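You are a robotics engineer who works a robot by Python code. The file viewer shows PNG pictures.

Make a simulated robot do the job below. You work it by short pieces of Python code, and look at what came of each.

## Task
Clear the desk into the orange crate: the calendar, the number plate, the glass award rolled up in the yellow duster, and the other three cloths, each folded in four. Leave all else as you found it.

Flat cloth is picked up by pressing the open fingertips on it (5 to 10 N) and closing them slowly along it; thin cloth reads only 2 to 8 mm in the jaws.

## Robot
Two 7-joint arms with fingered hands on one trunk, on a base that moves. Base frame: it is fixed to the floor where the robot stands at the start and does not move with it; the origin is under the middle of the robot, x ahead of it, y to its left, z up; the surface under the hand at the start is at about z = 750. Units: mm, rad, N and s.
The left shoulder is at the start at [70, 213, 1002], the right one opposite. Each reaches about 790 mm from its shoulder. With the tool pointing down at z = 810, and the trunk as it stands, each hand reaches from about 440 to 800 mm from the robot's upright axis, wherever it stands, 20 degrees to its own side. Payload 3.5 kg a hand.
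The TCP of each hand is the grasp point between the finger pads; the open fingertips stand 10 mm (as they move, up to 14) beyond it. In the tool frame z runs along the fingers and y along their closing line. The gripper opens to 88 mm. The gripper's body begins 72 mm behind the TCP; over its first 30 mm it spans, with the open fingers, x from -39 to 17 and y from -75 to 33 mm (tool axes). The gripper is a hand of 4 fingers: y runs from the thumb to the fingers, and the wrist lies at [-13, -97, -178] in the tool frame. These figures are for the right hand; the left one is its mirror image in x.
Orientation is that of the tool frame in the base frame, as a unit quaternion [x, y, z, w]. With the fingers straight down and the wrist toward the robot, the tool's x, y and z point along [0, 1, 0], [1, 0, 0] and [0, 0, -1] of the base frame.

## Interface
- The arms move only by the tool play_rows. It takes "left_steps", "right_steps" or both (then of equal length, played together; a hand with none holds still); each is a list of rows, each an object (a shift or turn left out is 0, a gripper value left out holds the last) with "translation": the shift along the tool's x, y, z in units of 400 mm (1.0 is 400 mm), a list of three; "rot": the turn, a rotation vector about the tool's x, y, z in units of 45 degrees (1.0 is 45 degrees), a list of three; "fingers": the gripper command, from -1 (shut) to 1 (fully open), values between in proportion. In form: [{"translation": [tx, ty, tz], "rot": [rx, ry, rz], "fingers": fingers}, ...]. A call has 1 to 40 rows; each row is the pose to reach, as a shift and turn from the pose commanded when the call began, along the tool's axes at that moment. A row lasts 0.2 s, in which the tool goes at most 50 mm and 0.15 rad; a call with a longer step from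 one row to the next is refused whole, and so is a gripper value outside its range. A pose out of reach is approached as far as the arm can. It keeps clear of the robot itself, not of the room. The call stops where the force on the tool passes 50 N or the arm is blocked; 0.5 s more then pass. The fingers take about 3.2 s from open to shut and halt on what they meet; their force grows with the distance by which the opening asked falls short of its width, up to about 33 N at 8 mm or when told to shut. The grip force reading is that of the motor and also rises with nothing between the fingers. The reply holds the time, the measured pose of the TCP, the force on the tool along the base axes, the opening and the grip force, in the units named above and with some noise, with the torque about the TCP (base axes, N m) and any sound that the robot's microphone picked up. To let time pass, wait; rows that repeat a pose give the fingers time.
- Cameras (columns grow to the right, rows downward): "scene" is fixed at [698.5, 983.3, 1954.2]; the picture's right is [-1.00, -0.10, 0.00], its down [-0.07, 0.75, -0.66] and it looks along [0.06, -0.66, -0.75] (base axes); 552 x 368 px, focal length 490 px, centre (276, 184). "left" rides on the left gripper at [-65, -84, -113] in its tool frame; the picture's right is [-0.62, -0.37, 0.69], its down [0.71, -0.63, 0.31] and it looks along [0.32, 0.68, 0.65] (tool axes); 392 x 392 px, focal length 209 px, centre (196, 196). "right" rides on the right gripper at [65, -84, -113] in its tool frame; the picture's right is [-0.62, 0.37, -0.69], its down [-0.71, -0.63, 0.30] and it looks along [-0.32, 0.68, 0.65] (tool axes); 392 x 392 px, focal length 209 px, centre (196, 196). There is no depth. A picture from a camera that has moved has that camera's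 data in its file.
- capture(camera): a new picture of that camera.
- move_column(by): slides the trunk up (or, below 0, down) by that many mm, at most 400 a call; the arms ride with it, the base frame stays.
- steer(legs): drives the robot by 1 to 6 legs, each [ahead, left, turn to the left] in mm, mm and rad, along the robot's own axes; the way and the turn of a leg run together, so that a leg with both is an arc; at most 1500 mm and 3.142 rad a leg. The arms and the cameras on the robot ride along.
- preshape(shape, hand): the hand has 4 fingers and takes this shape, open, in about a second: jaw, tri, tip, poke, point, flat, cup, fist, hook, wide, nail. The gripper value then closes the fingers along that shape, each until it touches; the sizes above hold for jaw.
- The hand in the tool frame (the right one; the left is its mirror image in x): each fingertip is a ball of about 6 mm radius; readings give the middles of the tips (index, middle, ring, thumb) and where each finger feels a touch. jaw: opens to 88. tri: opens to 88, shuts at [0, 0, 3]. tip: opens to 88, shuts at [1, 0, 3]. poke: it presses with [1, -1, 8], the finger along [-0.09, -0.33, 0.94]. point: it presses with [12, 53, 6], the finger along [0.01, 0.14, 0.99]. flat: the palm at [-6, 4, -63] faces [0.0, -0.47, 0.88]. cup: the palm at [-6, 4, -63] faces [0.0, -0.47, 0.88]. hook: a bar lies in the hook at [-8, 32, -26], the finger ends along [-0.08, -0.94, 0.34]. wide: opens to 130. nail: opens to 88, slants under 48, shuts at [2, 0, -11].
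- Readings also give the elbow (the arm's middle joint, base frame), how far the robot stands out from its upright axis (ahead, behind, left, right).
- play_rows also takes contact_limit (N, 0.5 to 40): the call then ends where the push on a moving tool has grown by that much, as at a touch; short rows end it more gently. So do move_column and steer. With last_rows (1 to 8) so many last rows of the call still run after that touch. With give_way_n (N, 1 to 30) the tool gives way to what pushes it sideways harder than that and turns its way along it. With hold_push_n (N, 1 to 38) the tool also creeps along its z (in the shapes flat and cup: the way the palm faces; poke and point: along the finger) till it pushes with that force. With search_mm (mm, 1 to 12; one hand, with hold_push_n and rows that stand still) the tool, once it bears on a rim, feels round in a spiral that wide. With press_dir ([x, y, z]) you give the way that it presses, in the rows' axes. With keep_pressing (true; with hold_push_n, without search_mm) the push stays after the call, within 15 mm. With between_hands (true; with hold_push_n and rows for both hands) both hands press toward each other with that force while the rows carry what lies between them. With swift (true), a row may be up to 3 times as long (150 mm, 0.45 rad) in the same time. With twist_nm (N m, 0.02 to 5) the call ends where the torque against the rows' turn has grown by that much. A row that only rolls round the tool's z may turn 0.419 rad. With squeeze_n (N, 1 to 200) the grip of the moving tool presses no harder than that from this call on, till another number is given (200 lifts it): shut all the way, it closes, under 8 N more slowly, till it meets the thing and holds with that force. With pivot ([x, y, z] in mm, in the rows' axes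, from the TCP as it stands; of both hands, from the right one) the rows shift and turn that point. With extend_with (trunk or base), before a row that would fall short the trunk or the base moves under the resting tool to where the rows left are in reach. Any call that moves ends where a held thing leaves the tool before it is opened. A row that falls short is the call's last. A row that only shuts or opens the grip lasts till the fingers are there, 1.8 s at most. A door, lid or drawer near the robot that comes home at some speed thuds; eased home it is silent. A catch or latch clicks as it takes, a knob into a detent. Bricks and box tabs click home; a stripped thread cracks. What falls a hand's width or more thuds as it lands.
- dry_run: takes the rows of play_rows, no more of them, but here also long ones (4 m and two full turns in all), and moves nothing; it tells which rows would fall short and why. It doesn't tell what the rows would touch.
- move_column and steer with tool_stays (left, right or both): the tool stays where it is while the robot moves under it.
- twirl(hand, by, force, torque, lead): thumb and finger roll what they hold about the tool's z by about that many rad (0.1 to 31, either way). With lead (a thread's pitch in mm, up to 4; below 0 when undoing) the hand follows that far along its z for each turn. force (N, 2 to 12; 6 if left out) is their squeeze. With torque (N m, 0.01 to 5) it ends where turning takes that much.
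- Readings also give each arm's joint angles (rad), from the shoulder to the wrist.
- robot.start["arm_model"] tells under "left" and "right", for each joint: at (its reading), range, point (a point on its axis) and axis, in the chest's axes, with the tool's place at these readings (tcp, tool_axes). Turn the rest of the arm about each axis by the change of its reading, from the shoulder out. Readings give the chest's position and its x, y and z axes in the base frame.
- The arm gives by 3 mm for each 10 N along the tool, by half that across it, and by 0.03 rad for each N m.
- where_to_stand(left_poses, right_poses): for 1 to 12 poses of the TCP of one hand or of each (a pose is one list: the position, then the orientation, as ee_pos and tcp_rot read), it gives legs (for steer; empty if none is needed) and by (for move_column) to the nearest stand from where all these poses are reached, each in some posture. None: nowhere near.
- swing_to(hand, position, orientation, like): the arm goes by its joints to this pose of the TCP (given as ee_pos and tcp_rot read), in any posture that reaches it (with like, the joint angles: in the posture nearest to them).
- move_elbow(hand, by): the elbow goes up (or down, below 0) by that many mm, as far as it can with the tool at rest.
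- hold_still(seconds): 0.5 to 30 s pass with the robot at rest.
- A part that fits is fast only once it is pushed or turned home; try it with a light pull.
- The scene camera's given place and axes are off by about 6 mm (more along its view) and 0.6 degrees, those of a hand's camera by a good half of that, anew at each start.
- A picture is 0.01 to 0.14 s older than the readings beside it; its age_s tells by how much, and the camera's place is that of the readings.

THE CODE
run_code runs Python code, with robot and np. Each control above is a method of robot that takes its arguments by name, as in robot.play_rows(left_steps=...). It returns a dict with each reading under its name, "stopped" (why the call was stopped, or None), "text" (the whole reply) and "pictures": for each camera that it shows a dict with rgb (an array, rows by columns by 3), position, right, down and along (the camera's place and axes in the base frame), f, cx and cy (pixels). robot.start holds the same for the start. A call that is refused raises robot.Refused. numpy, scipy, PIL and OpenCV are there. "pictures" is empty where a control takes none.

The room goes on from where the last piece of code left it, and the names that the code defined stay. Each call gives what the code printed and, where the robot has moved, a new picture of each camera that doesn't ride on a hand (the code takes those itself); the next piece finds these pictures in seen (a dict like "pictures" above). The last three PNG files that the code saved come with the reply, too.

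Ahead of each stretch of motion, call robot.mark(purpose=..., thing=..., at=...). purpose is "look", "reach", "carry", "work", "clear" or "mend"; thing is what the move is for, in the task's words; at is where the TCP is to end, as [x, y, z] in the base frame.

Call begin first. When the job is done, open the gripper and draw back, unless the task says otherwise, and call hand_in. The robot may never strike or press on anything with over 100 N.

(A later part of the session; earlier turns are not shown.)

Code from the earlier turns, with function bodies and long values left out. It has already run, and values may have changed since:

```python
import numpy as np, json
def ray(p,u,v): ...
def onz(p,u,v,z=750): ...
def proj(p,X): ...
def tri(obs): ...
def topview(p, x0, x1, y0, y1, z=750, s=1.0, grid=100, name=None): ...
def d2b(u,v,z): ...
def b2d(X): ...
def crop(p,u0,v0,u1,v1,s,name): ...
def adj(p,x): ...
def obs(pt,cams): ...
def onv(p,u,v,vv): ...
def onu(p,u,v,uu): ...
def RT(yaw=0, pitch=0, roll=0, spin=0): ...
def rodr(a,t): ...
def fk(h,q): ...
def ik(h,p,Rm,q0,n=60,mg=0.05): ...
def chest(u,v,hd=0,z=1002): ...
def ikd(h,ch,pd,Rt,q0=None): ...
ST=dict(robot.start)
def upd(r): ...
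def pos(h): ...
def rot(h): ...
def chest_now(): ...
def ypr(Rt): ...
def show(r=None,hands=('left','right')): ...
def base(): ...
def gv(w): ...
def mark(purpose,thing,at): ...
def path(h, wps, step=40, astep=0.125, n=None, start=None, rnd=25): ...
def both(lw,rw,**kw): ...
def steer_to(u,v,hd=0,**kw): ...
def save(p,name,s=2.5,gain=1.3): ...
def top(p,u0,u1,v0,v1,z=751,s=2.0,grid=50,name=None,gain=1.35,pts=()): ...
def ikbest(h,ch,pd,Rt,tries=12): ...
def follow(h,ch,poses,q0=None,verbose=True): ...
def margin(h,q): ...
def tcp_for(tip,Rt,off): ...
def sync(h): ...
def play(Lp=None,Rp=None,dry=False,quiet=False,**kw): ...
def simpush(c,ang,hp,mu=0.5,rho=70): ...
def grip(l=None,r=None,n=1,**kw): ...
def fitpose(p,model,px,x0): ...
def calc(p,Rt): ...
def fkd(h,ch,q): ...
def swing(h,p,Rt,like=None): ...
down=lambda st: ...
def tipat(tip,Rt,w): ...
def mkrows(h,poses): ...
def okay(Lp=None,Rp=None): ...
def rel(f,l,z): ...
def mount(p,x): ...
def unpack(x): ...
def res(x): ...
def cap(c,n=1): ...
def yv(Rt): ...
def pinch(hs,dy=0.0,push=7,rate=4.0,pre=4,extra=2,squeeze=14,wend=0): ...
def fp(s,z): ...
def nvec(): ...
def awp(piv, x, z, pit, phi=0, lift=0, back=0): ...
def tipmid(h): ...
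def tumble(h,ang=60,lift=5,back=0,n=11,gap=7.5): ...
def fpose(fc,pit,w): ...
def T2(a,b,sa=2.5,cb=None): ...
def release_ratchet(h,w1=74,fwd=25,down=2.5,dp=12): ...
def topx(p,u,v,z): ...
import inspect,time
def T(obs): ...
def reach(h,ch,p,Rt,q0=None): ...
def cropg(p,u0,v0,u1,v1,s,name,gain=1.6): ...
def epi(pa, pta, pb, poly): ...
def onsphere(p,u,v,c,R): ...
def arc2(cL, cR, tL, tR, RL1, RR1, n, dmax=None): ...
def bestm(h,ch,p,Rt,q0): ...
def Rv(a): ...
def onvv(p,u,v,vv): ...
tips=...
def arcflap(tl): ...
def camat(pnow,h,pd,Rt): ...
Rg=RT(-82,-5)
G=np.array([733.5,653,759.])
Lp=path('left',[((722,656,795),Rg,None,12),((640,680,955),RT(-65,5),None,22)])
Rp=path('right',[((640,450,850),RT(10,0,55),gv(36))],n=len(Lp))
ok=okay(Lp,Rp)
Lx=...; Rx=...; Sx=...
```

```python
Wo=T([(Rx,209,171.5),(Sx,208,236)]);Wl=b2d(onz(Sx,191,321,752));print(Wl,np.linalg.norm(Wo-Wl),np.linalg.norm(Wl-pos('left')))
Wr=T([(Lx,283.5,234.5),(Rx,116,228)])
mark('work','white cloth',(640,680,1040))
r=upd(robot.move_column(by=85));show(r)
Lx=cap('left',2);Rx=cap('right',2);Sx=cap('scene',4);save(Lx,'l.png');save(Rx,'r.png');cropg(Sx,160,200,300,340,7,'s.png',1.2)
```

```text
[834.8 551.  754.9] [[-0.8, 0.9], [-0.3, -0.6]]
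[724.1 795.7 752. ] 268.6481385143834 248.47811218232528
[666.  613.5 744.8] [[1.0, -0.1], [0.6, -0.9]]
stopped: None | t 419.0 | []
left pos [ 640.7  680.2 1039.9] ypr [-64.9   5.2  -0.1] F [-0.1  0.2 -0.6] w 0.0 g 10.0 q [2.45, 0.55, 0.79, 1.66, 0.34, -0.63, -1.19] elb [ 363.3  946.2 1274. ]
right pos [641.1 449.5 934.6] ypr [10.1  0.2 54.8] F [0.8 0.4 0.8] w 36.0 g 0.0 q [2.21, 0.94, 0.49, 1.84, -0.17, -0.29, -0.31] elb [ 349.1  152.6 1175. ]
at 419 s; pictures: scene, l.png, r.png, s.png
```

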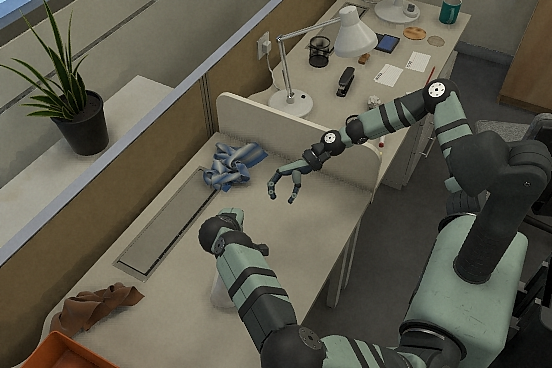

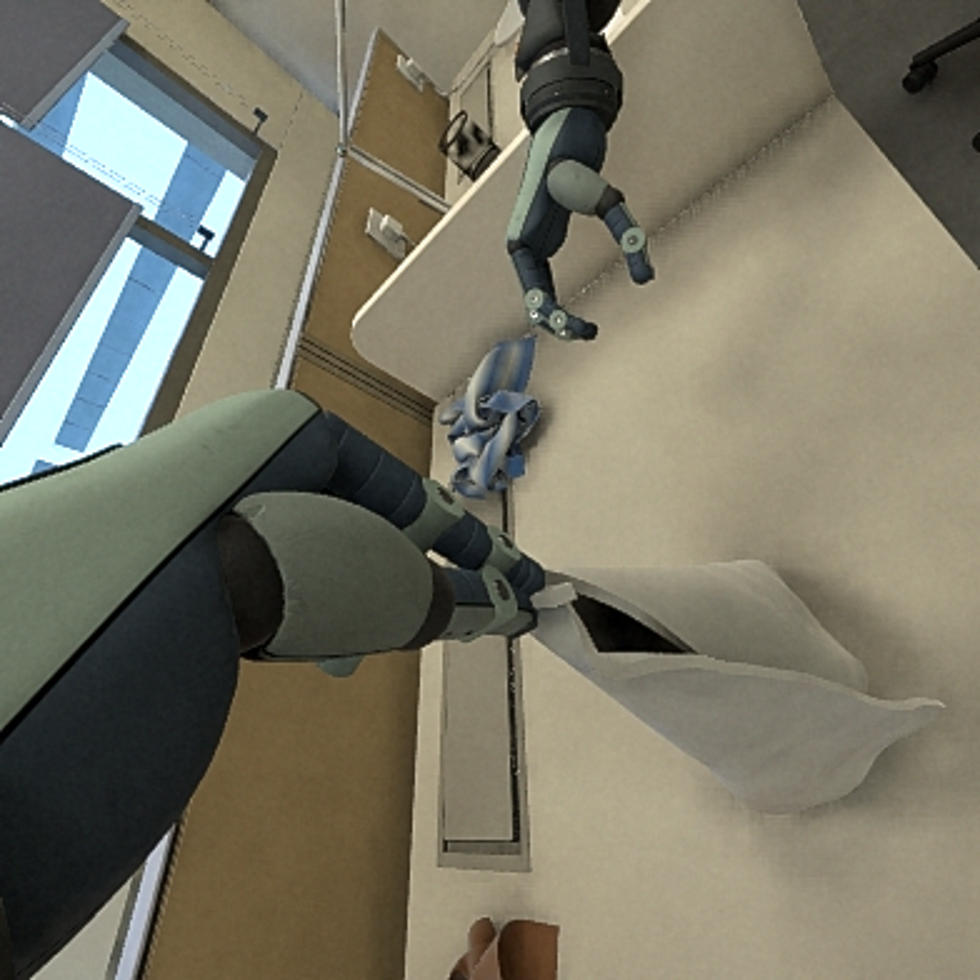

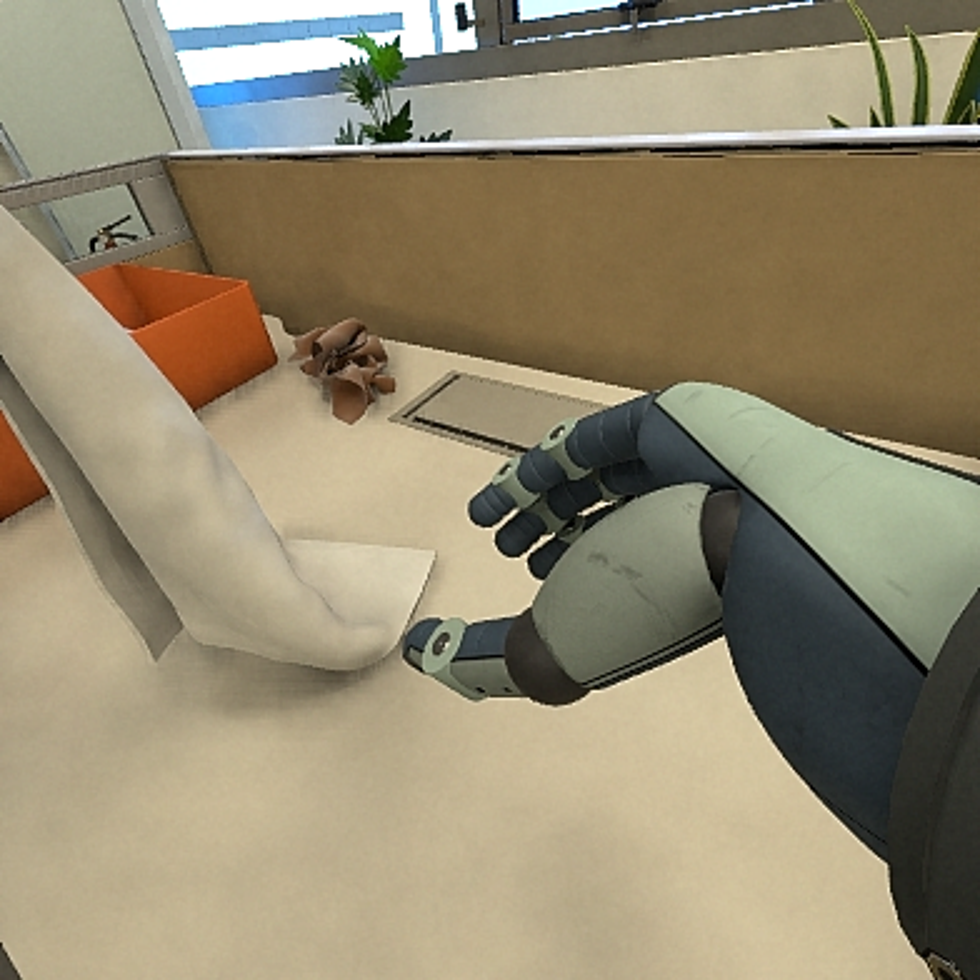

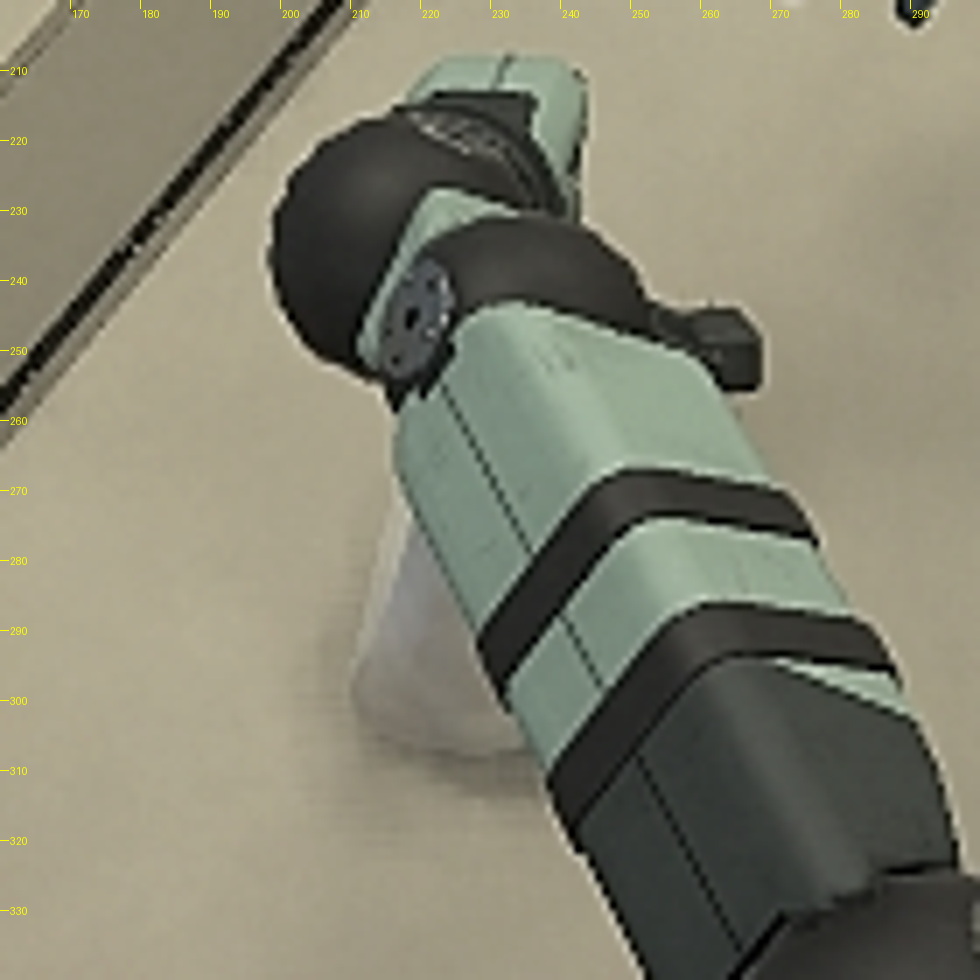

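```python
Lx=cap('left',3);Rx=cap('right',3)
cropg(Lx,270,210,392,335,7,'l.png',1.5);cropg(Rx,0,160,130,290,7,'r.png',1.5)
Wl=T([(Lx,377.5,282.5),(Rx,63,264.5)]);print(np.linalg.norm(Wl-pos('left')))
eA=[(377.5,282.5),(370,279.5),(355,280),(335,272),(305,266),(280,262),(240,261)]
for pt in [(55,252),(45,237),(33,218),(20,193)]: epi(Rx,pt,Lx,eA)
eB=[(377.5,282.5),(372,288),(358,297),(348,306),(342,317),(325,323)]
for pt in [(68,257),(73,251)]: epi(Rx,pt,Lx,eB)
```

```text
[590.1 688.8 774. ] [[-3.4, 0.4], [-1.9, 1.9]]
270.7792452092933
[596.7 687.6 805.5] err 0.1 [361.9 279.8]
[600.3 689.8 836.5] err 0.1 [352.4 279. ]
[604.1 687.8 873.4] err 0.1 [338.1 273.2]
[610.8 687.6 911.9] err 0.0 [318.1 268.6]
[606.9 699.4 770.4] err 0.0 [363.4 293.5]
[619.1 705.4 768.2] err 0.0 [355.2 299.5]
at 422 s; pictures: l.png, r.png
```

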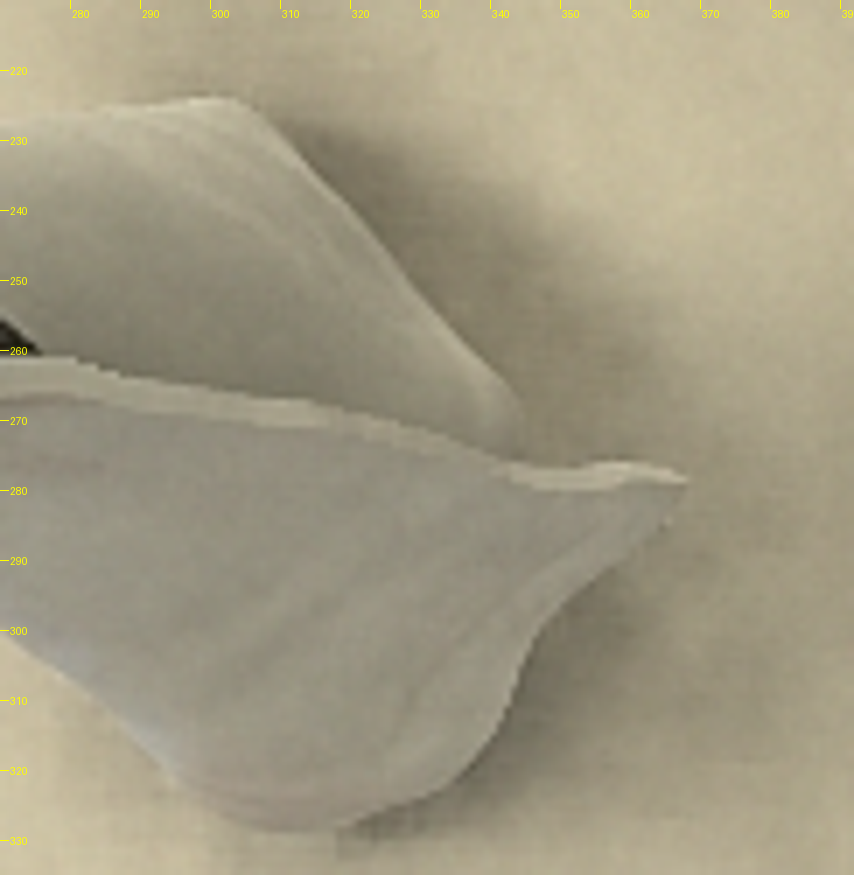

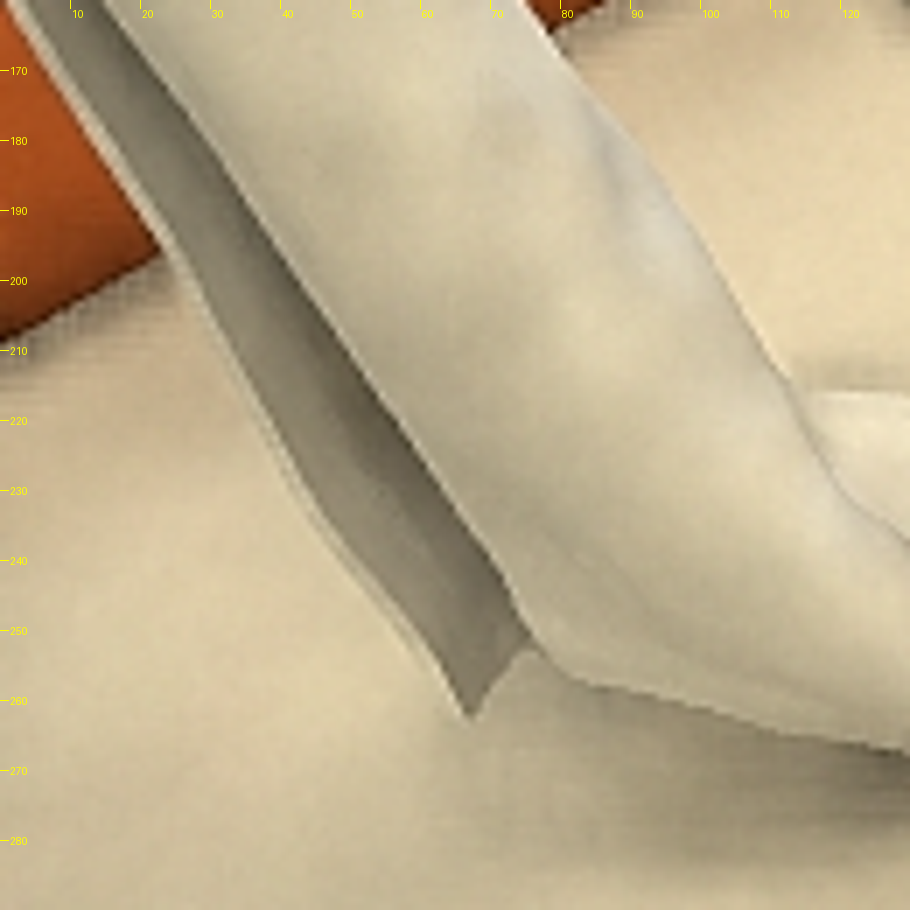

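```python
r=upd(robot.preshape(shape='tip',hand='right'))
mark('reach','white cloth',(625,640,850))
Lp,Rp=both([((645,690,1092),RT(-12,8),None)],[((620,555,872),RT(-8,0,65),gv(34))])
ok=okay(Lp,Rp);print(len(Lp),ok)
if ok:
    r=play(Lp,Rp);time.sleep(1.5)
    Lx=cap('left',2);Rx=cap('right',2);save(Lx,'l.png');save(Rx,'r.png')
```

```text
dry 9 every row is in reach
left fingertips at the last pose, as now bent (base frame): [[864.0, 380.0, 1089.0], [862.0, 395.0, 1140.0], [867.0, 407.0, 1146.0], [865.0, 389.0, 1089.0]]
right fingertips at the last pose, as now bent (base frame): [[830.0, 246.0, 871.0], [767.0, 240.0, 881.0], [757.0, 231.0, 872.0], [747.0, 296.0, 871.0]]
9 True
stopped: None | t 425.7 | ["left joints allow a turn about the tool's z of: [2.618, -1.222]", "right joints allow a turn about the tool's z of: [4.363, -3.142]"]
left pos [ 645.1  691.  1091.6] ypr [-12.3   7.7   0.2] F [-0.2 -0.3 -0.3] w 0.0 g 10.1 q [2.7, 0.39, 0.84, 1.84, 0.77, -0.2, -0.32] elb [ 319.6  900.4 1331.1]
right pos [619.6 555.1 871.5] ypr [-8.1 -0.4 65. ] F [1.1 0.5 1.3] w 35.0 g 0.0 q [1.8, 0.76, 0.64, 2.07, -0.47, 0.46, -0.3] elb [ 410.4  192.7 1115. ]
at 426 s; pictures: scene, l.png, r.png
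```

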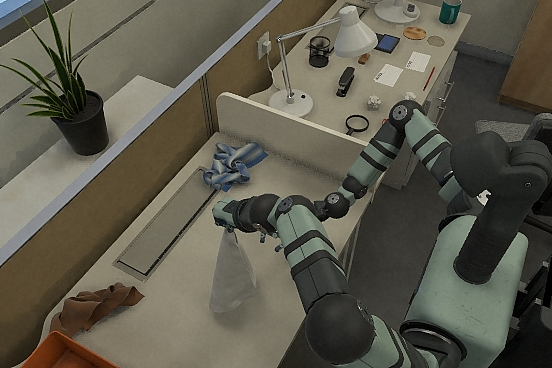

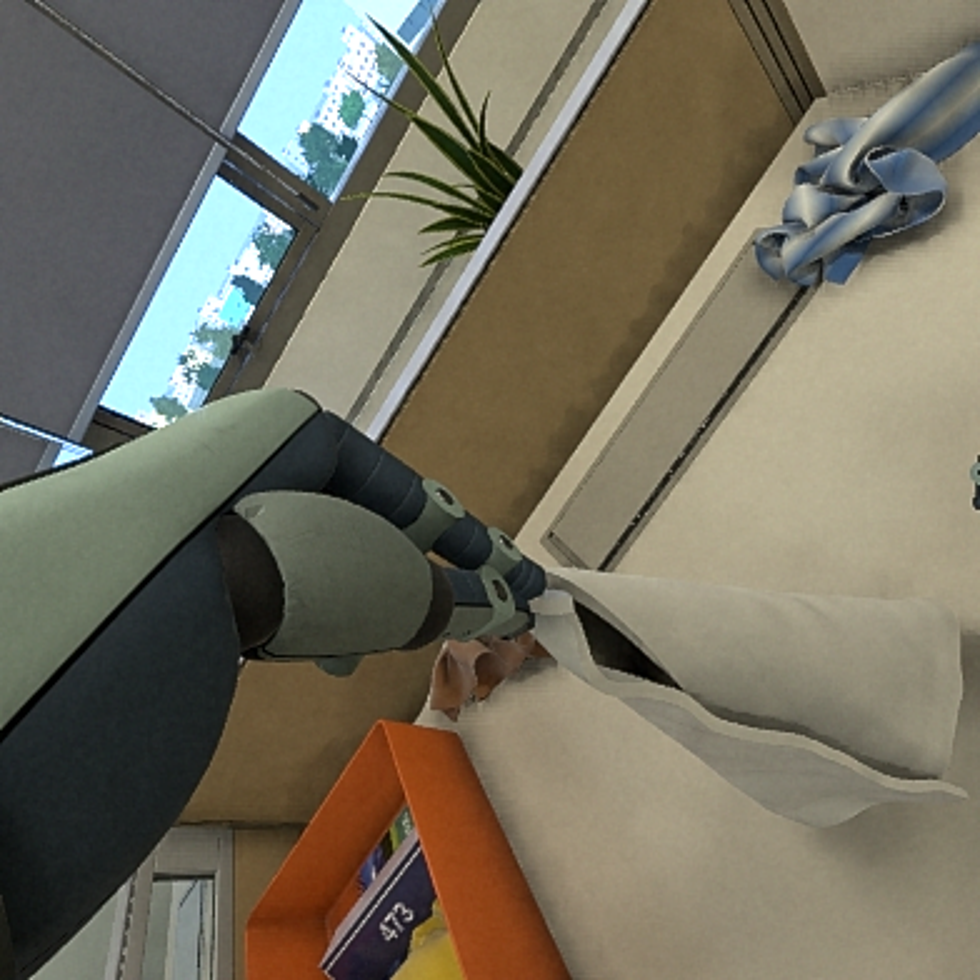

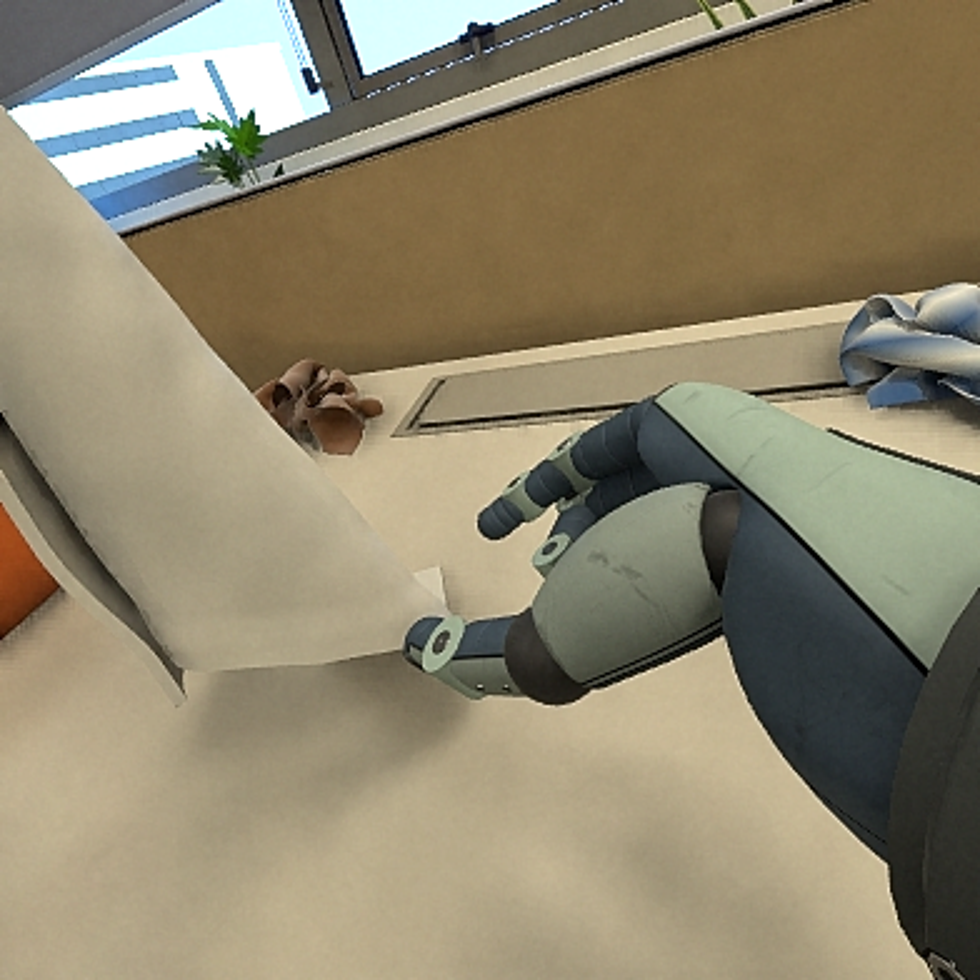

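```python
Lx=cap('left',3);Rx=cap('right',3);Sx=cap('scene',4)
cropg(Lx,290,230,392,340,8,'l.png',1.5);cropg(Rx,0,180,130,300,7,'r.png',1.5);cropg(Sx,200,240,280,325,10,'s.png',1.4)
Wl=T([(Lx,387,317.5),(Rx,71.5,283)]);print(np.linalg.norm(Wl-pos('left')),proj(Sx,d2b(*Wl)))
```

```text
[589.7 679.1 832.4] [[-0.5, -0.5], [-0.5, 0.6]]
265.33941364197875 [256.9 292.8]
at 426 s; pictures: l.png, r.png, s.png
```

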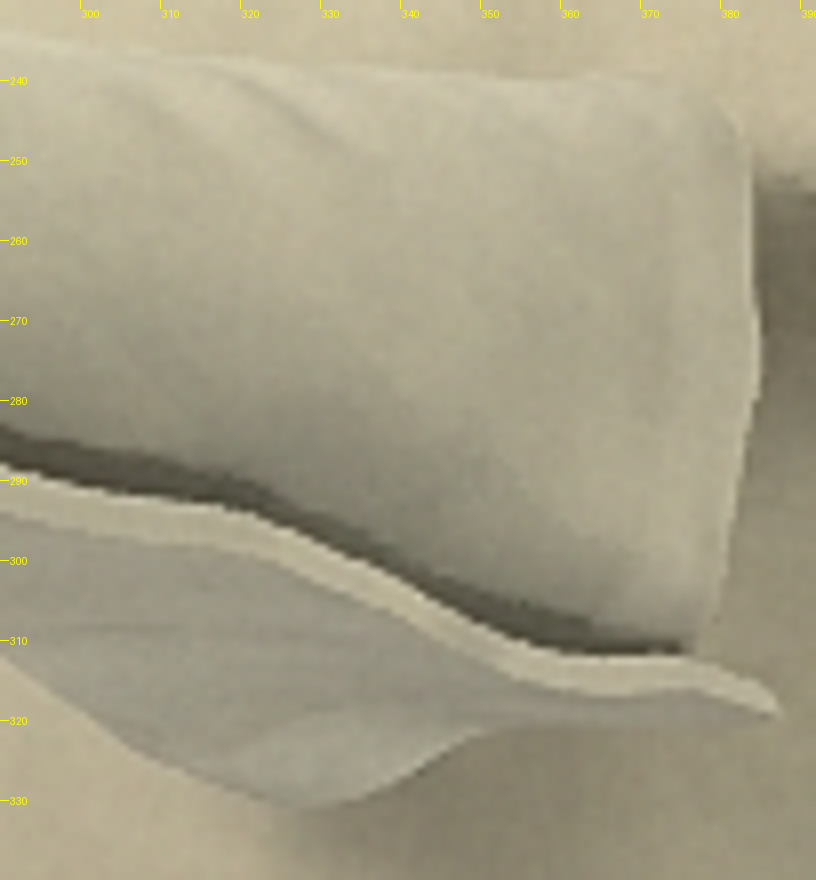

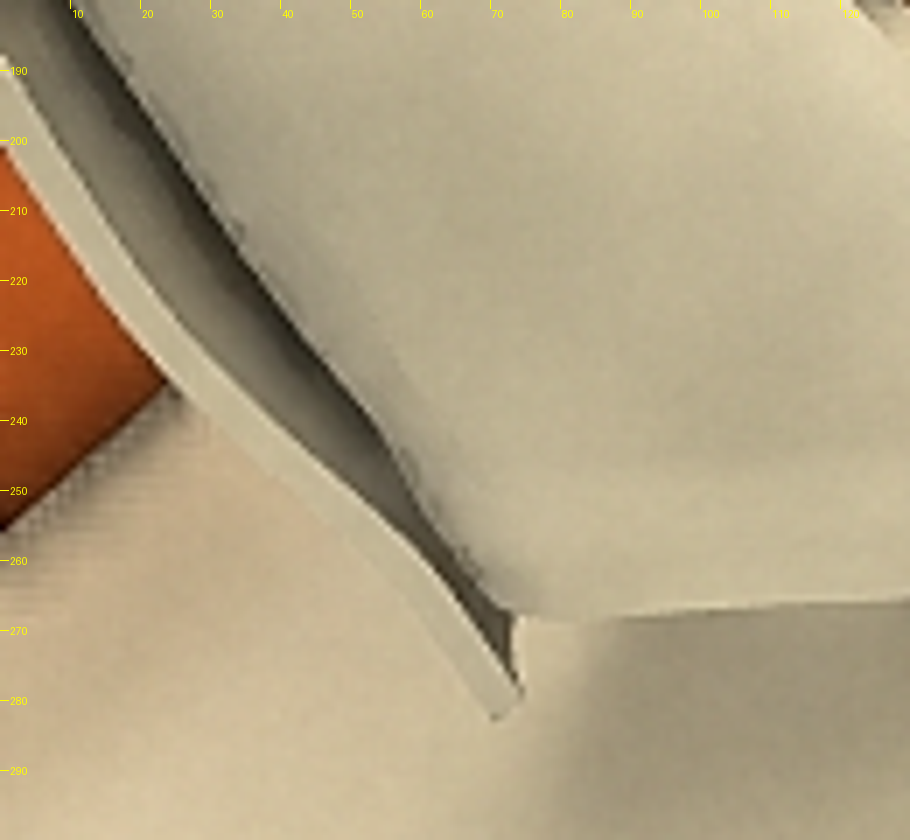

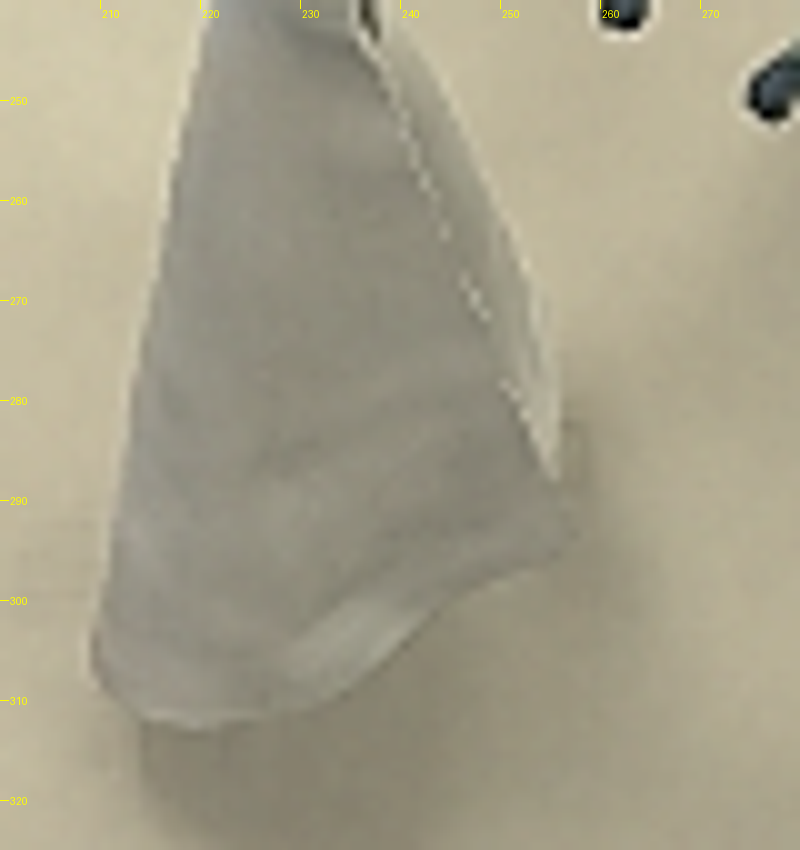

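```python
T([(Lx,378,310),(Rx,72,267.5)])
Wl=T([(Lx,387,318),(Rx,72,281),(Sx,257.7,293)])
eA=[(387,318),(377,314),(362,314.5),(350,310),(322,297)]
for pt in [(60,263),(45,249),(25,231)]: epi(Rx,pt,Lx,eA)
for pt in [(252,296),(245,299.5),(238,306)]: epi(Sx,pt,Lx,[(387,319.5),(365,320),(352,320.5),(340,326),(328,331)])
Rg=RT(-14,0,72);zd=b2d(Rg.apply([0,0,100]))/100;yd=b2d(Rg.apply([0,100,0]))/100
G=np.array([597,693,845.])-3*yd
Rp=path('right',[(G-42*zd,Rg,gv(24))],step=20)
if okay(None,Rp+[(G-20*zd,Rg,None),(G,Rg,None)]):
    r=play(None,Rp);Rx=cap('right',2);Lx=cap('left',2);cropg(Rx,90,160,250,320,6,'r.png',1.4);cropg(Lx,290,230,392,360,7,'l.png',1.5);print(proj(Rx,d2b(*Wl)))
```

```text
[598.2 677.4 844. ] [[-0.9, -1.1], [-1.0, 1.2]]
[589.3 679.  833.3] [[-0.2, -0.9], [-1.8, 2.6], [-0.6, -0.3]]
[599.8 688.3 849.8] err 0.0 [368.2 314.3]
[600.9 691.1 869.2] err 0.0 [360.8 314. ]
[600.2 689.7 894.1] err 0.0 [355.5 312.1]
[596.7 692.1 831. ] err 0.1 [372.9 319.8]
[608.5 707.1 826.6] err 0.1 [356.  320.3]
[618.  726.6 816.4] err 0.0 [341.8 325.2]
dry 9 every row is in reach
right fingertips at the last pose, as now bent (base frame): [[839.0, 395.0, 844.0], [792.0, 376.0, 851.0], [783.0, 369.0, 840.0], [801.0, 423.0, 844.0]]
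stopped: None | t 427.8 | ["right joints allow a turn about the tool's z of: [0.175, -3.84]"]
right pos [585.  655.3 858. ] ypr [-14.2   0.2  72. ] F [0.9 0.6 1.2] w 23.2 g 0.1 q [1.49, 0.45, 0.78, 2.06, -0.85, 0.85, -0.56] elb [ 456.2  274.  1044. ]
[176.  252.5]
at 428 s; pictures: scene, r.png, l.png
```

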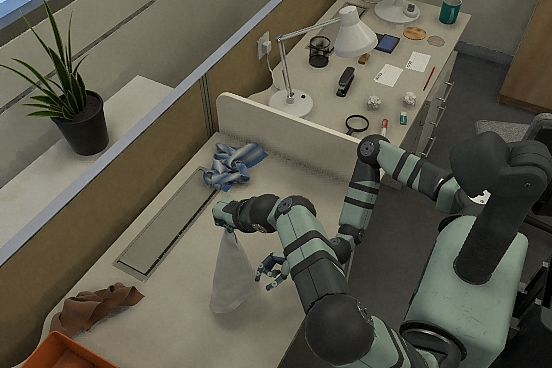

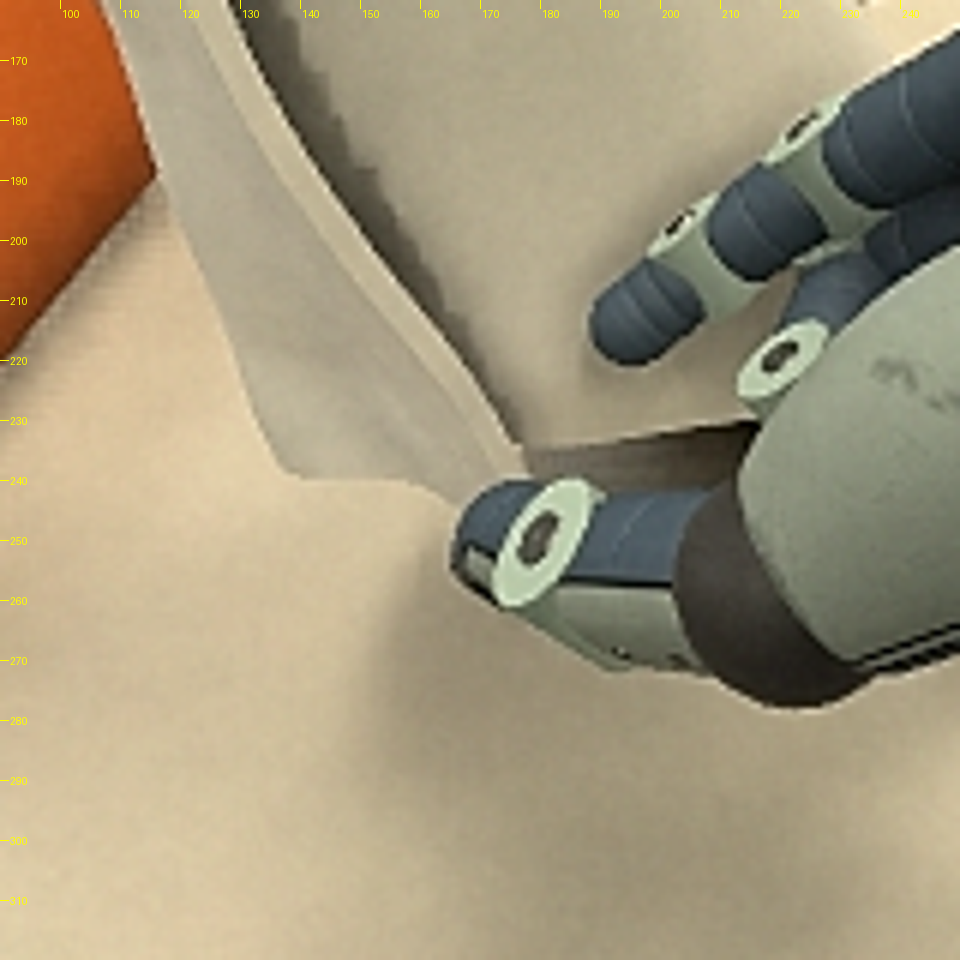

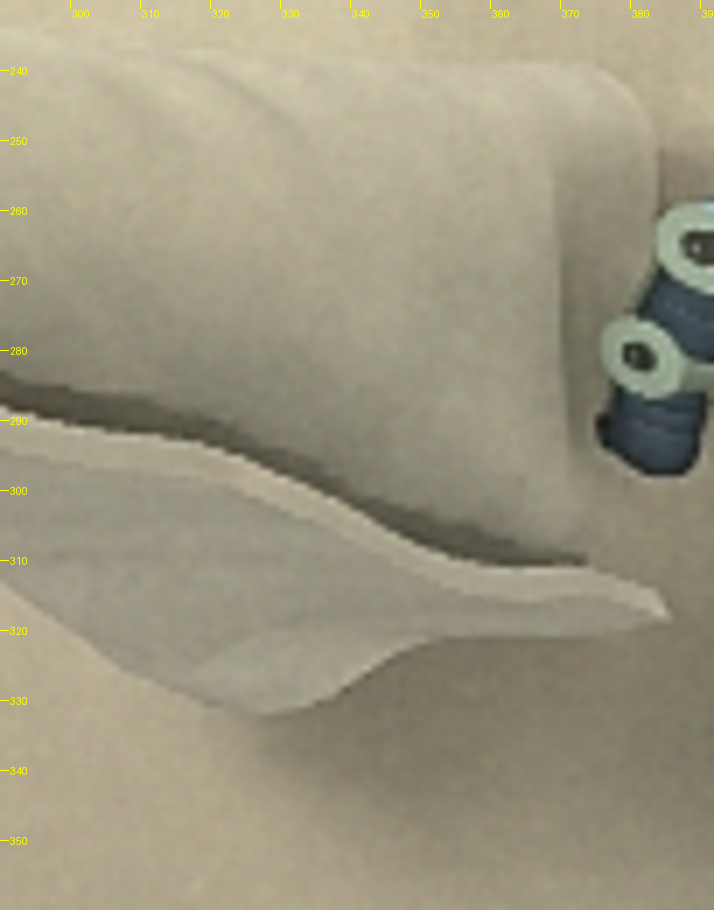

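```python
Rg=RT(-20,0,88);zd=b2d(Rg.apply([0,0,100]))/100;yd=b2d(Rg.apply([0,100,0]))/100
G=np.array([597,692,835.])-1*yd
Rp=path('right',[(G-30*zd+[0,0,-1],Rg,gv(24),12),(G,Rg,gv(22),9)],rnd=5)
if okay(None,Rp):
    r=play(None,Rp);Rx=cap('right',2);Lx=cap('left',2);cropg(Rx,90,160,250,320,6,'r.png',1.4);cropg(Lx,290,230,392,360,7,'l.png',1.5)
    Sx=cap('scene',4);cropg(Sx,215,250,295,325,10,'s.png',1.4)
```

```text
dry 8 every row is in reach
right fingertips at the last pose, as now bent (base frame): [[834.0, 395.0, 835.0], [790.0, 377.0, 830.0], [782.0, 374.0, 816.0], [807.0, 419.0, 835.0]]
stopped: None | t 429.8 | ["right joints allow a turn about the tool's z of: [4.363, -3.491]"]
right pos [596.1 693.2 835.2] ypr [-19.8   0.1  87.8] F [1.1 0.7 1.3] w 23.4 g 0.0 q [1.1, 0.28, 0.94, 1.73, -1.19, 0.68, -0.74] elb [434.1 323.3 938.9]
at 430 s; pictures: scene, r.png, l.png, s.png
```

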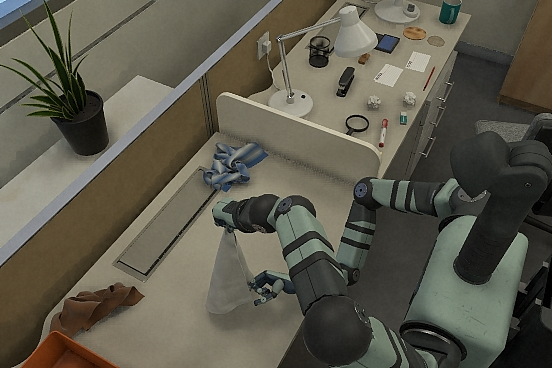

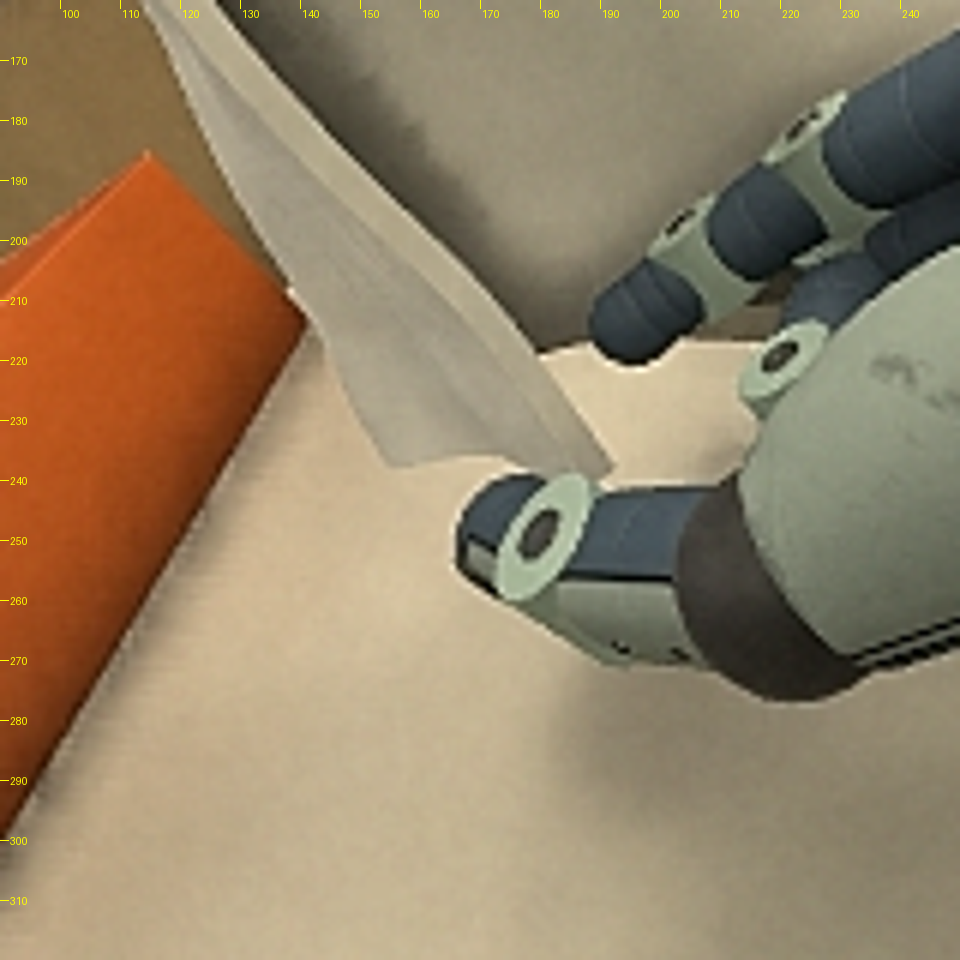

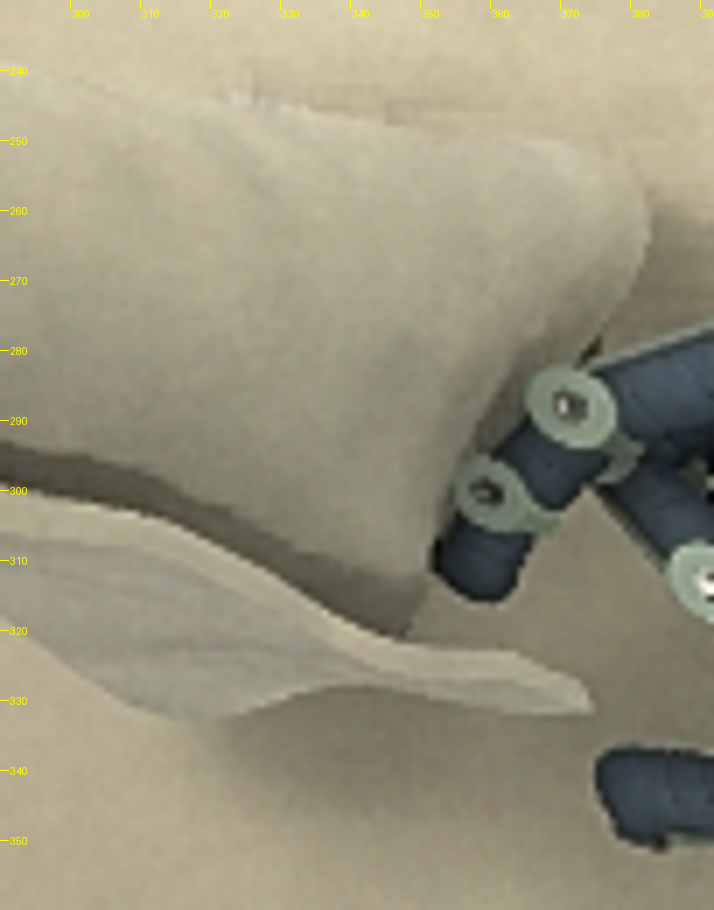

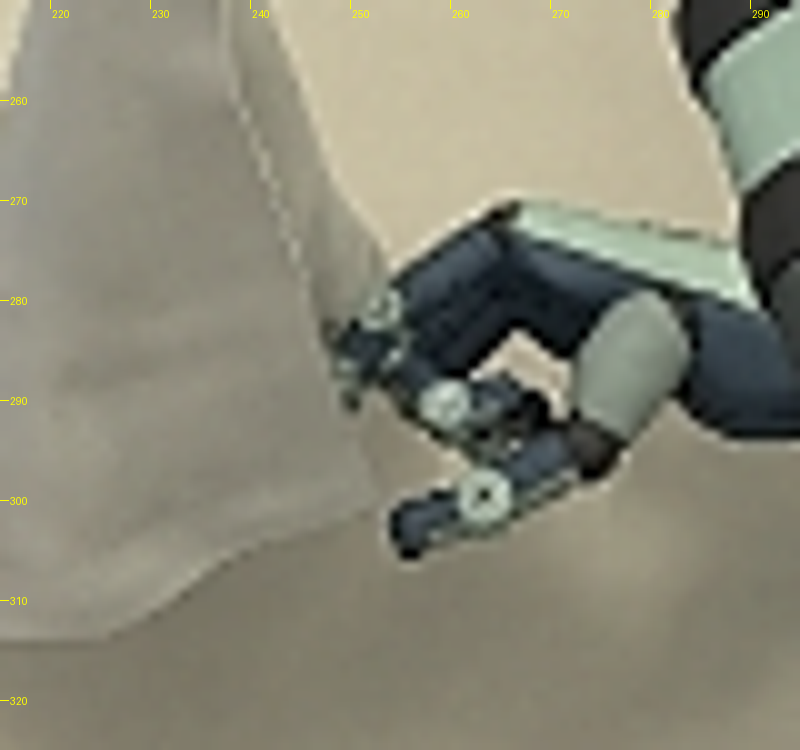

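```python
Wl=T([(Lx,374.5,331.5),(Rx,192,238),(Sx,252.7,301)])
Rm=T([(Lx,348,320.5),(Rx,180,219)])
lo=epi(Rx,(172,236),Lx,[(374,332),(355,330),(342,328),(325,332)])
for X in (Wl,Rm,lo): print(rot('right').inv().apply(d2b(*X)-np.array(ST['right_ee_pos'])).round(1))
print(ST['right_fingertips'],ST.get('right_touch'))
```

```text
[591.1 699.7 828.5] [[-0.1, -3.4], [-5.1, 7.3], [-0.3, -1.2]]
[613.9 708.6 838.1] [[0.3, -4.0], [-4.5, 3.6]]
[587.3 701.2 843.2] err 0.7 [374. 332.]
[-6.5 -6.9  4.6]
[ 3.6 11.5 20.3]
[  8.2 -11.    4.2]
[[-0.6, 16.6, 2.6], [-6.6, -2.9, -40.0], [-21.2, -5.8, -47.2], [-0.1, -18.4, 1.4]] [[7.1, 5.9, 5.0], [-8.6, 2.9, 4.7], None, [1.1, -32.7, 3.2]]
at 430 s; pictures: none, as the robot has not moved
```

```python
p0=pos('right')
r=play(None,[(p0+[0,0,-5],Rg,None),(p0+[0,0,-10],Rg,None),(p0+[1,2,-13],Rg,None),(p0+[2,4,-13],Rg,None)])
Rx=cap('right',2);Lx=cap('left',2);cropg(Rx,90,160,250,320,6,'r.png',1.4);cropg(Lx,290,230,392,360,7,'l.png',1.5)
Sx=cap('scene',4);cropg(Sx,215,250,295,325,10,'s.png',1.4)
print(proj(Rx,np.array(ST['right_ee_pos'])+rot('right').apply([0,0,3])))
```

```text
stopped: None | t 431.5 | ["right joints allow a turn about the tool's z of: [4.363, -2.793]"]
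right pos [598.3 696.6 822. ] ypr [-19.8   0.1  87.8] F [1.  0.7 1.3] w 23.4 g 0.1 q [1.07, 0.26, 0.94, 1.66, -1.18, 0.66, -0.71] elb [431.5 329.8 931.9]
[186.8 232.1]
at 432 s; pictures: scene, r.png, l.png, s.png
```

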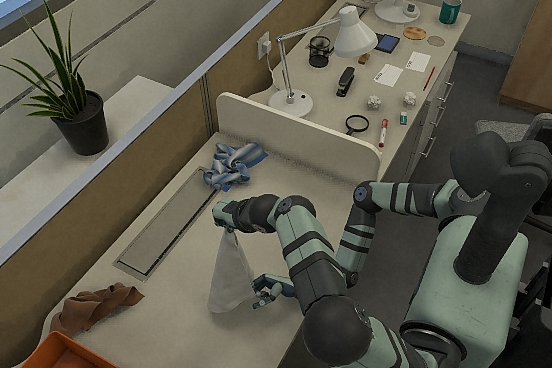

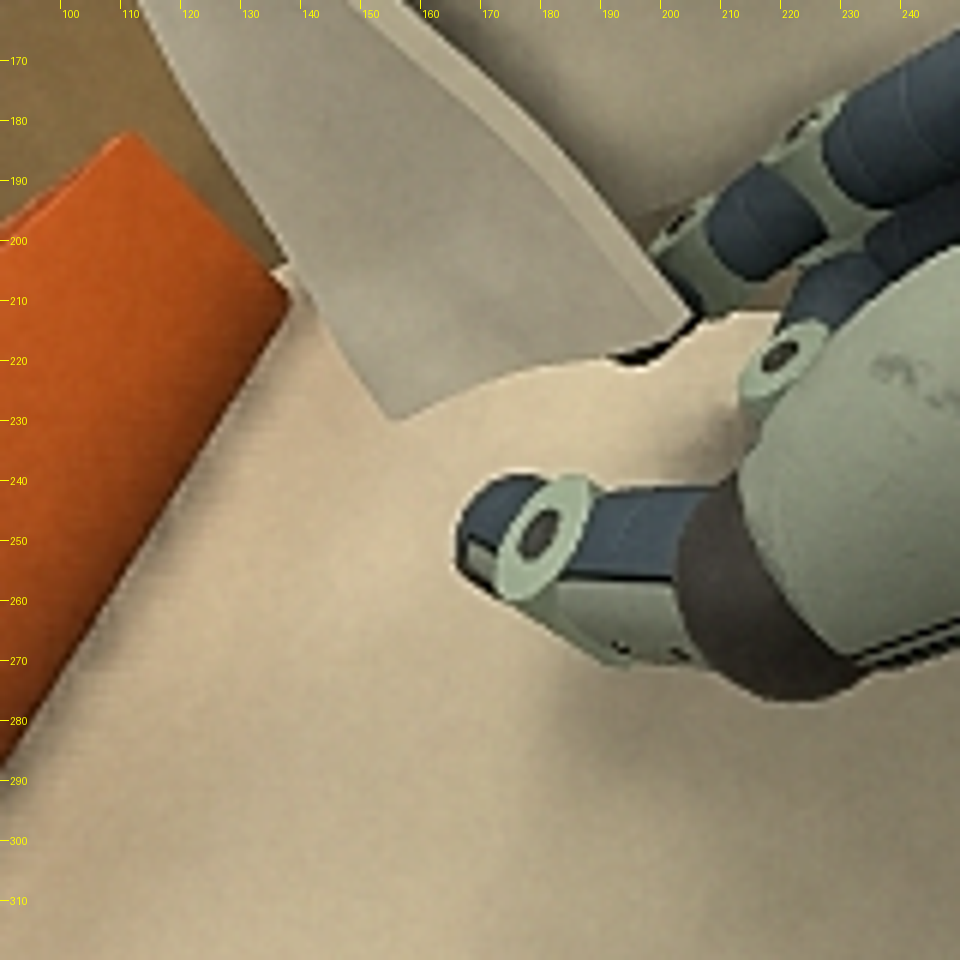

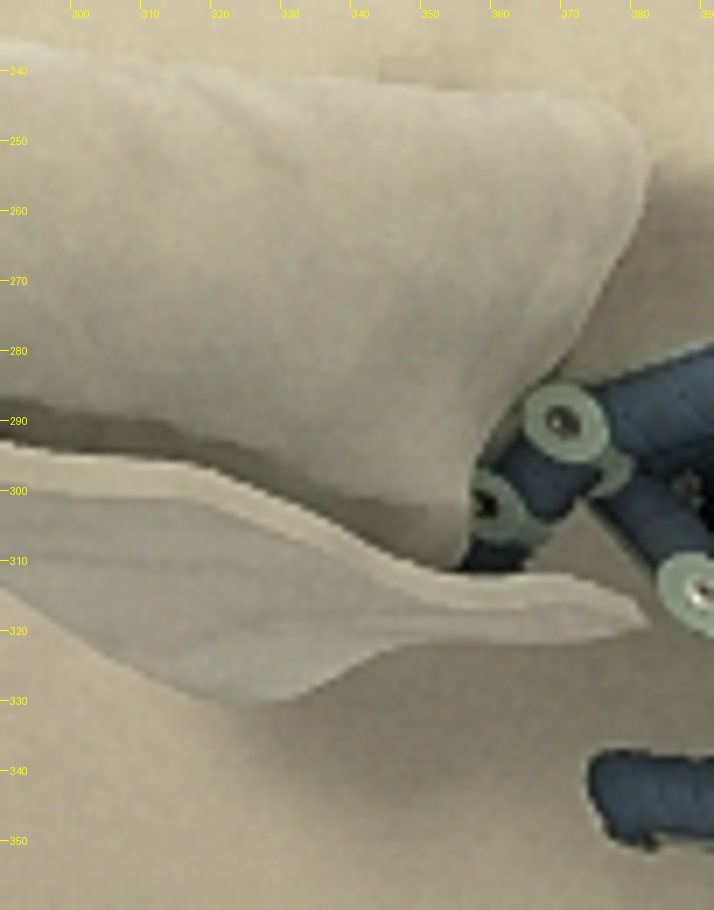

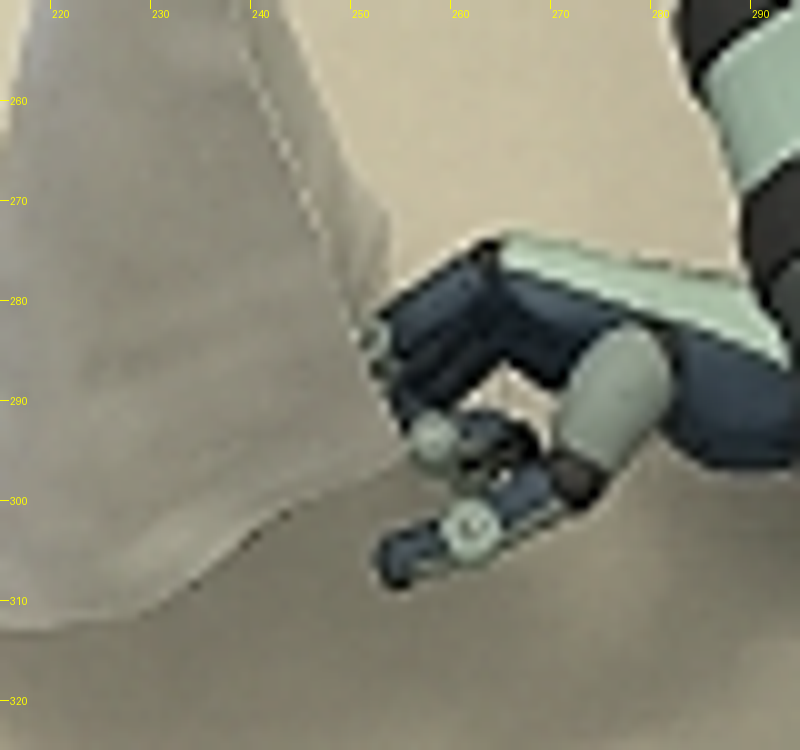

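```python
p0=pos('right')
r=play(None,[(p0+[1,1,5],Rg,None),(p0+[2,1.5,10],Rg,None),(p0+[2.5,2,15],Rg,gv(18)),(p0+[3,2,17],Rg,gv(18))])
Rx=cap('right',2);Lx=cap('left',2);cropg(Rx,90,160,250,320,6,'r.png',1.4);cropg(Lx,290,230,392,360,7,'l.png',1.5)
```

```text
stopped: None | t 432.9 | ["right joints allow a turn about the tool's z of: [4.363, -3.665]"]
right pos [601.7 698.7 838.7] ypr [-20.3  -0.4  88.2] F [0.9 0.8 1. ] w 17.6 g 0.1 q [1.1, 0.26, 0.96, 1.71, -1.18, 0.7, -0.72] elb [436.3 328.7 941. ]
at 433 s; pictures: scene, r.png, l.png
```

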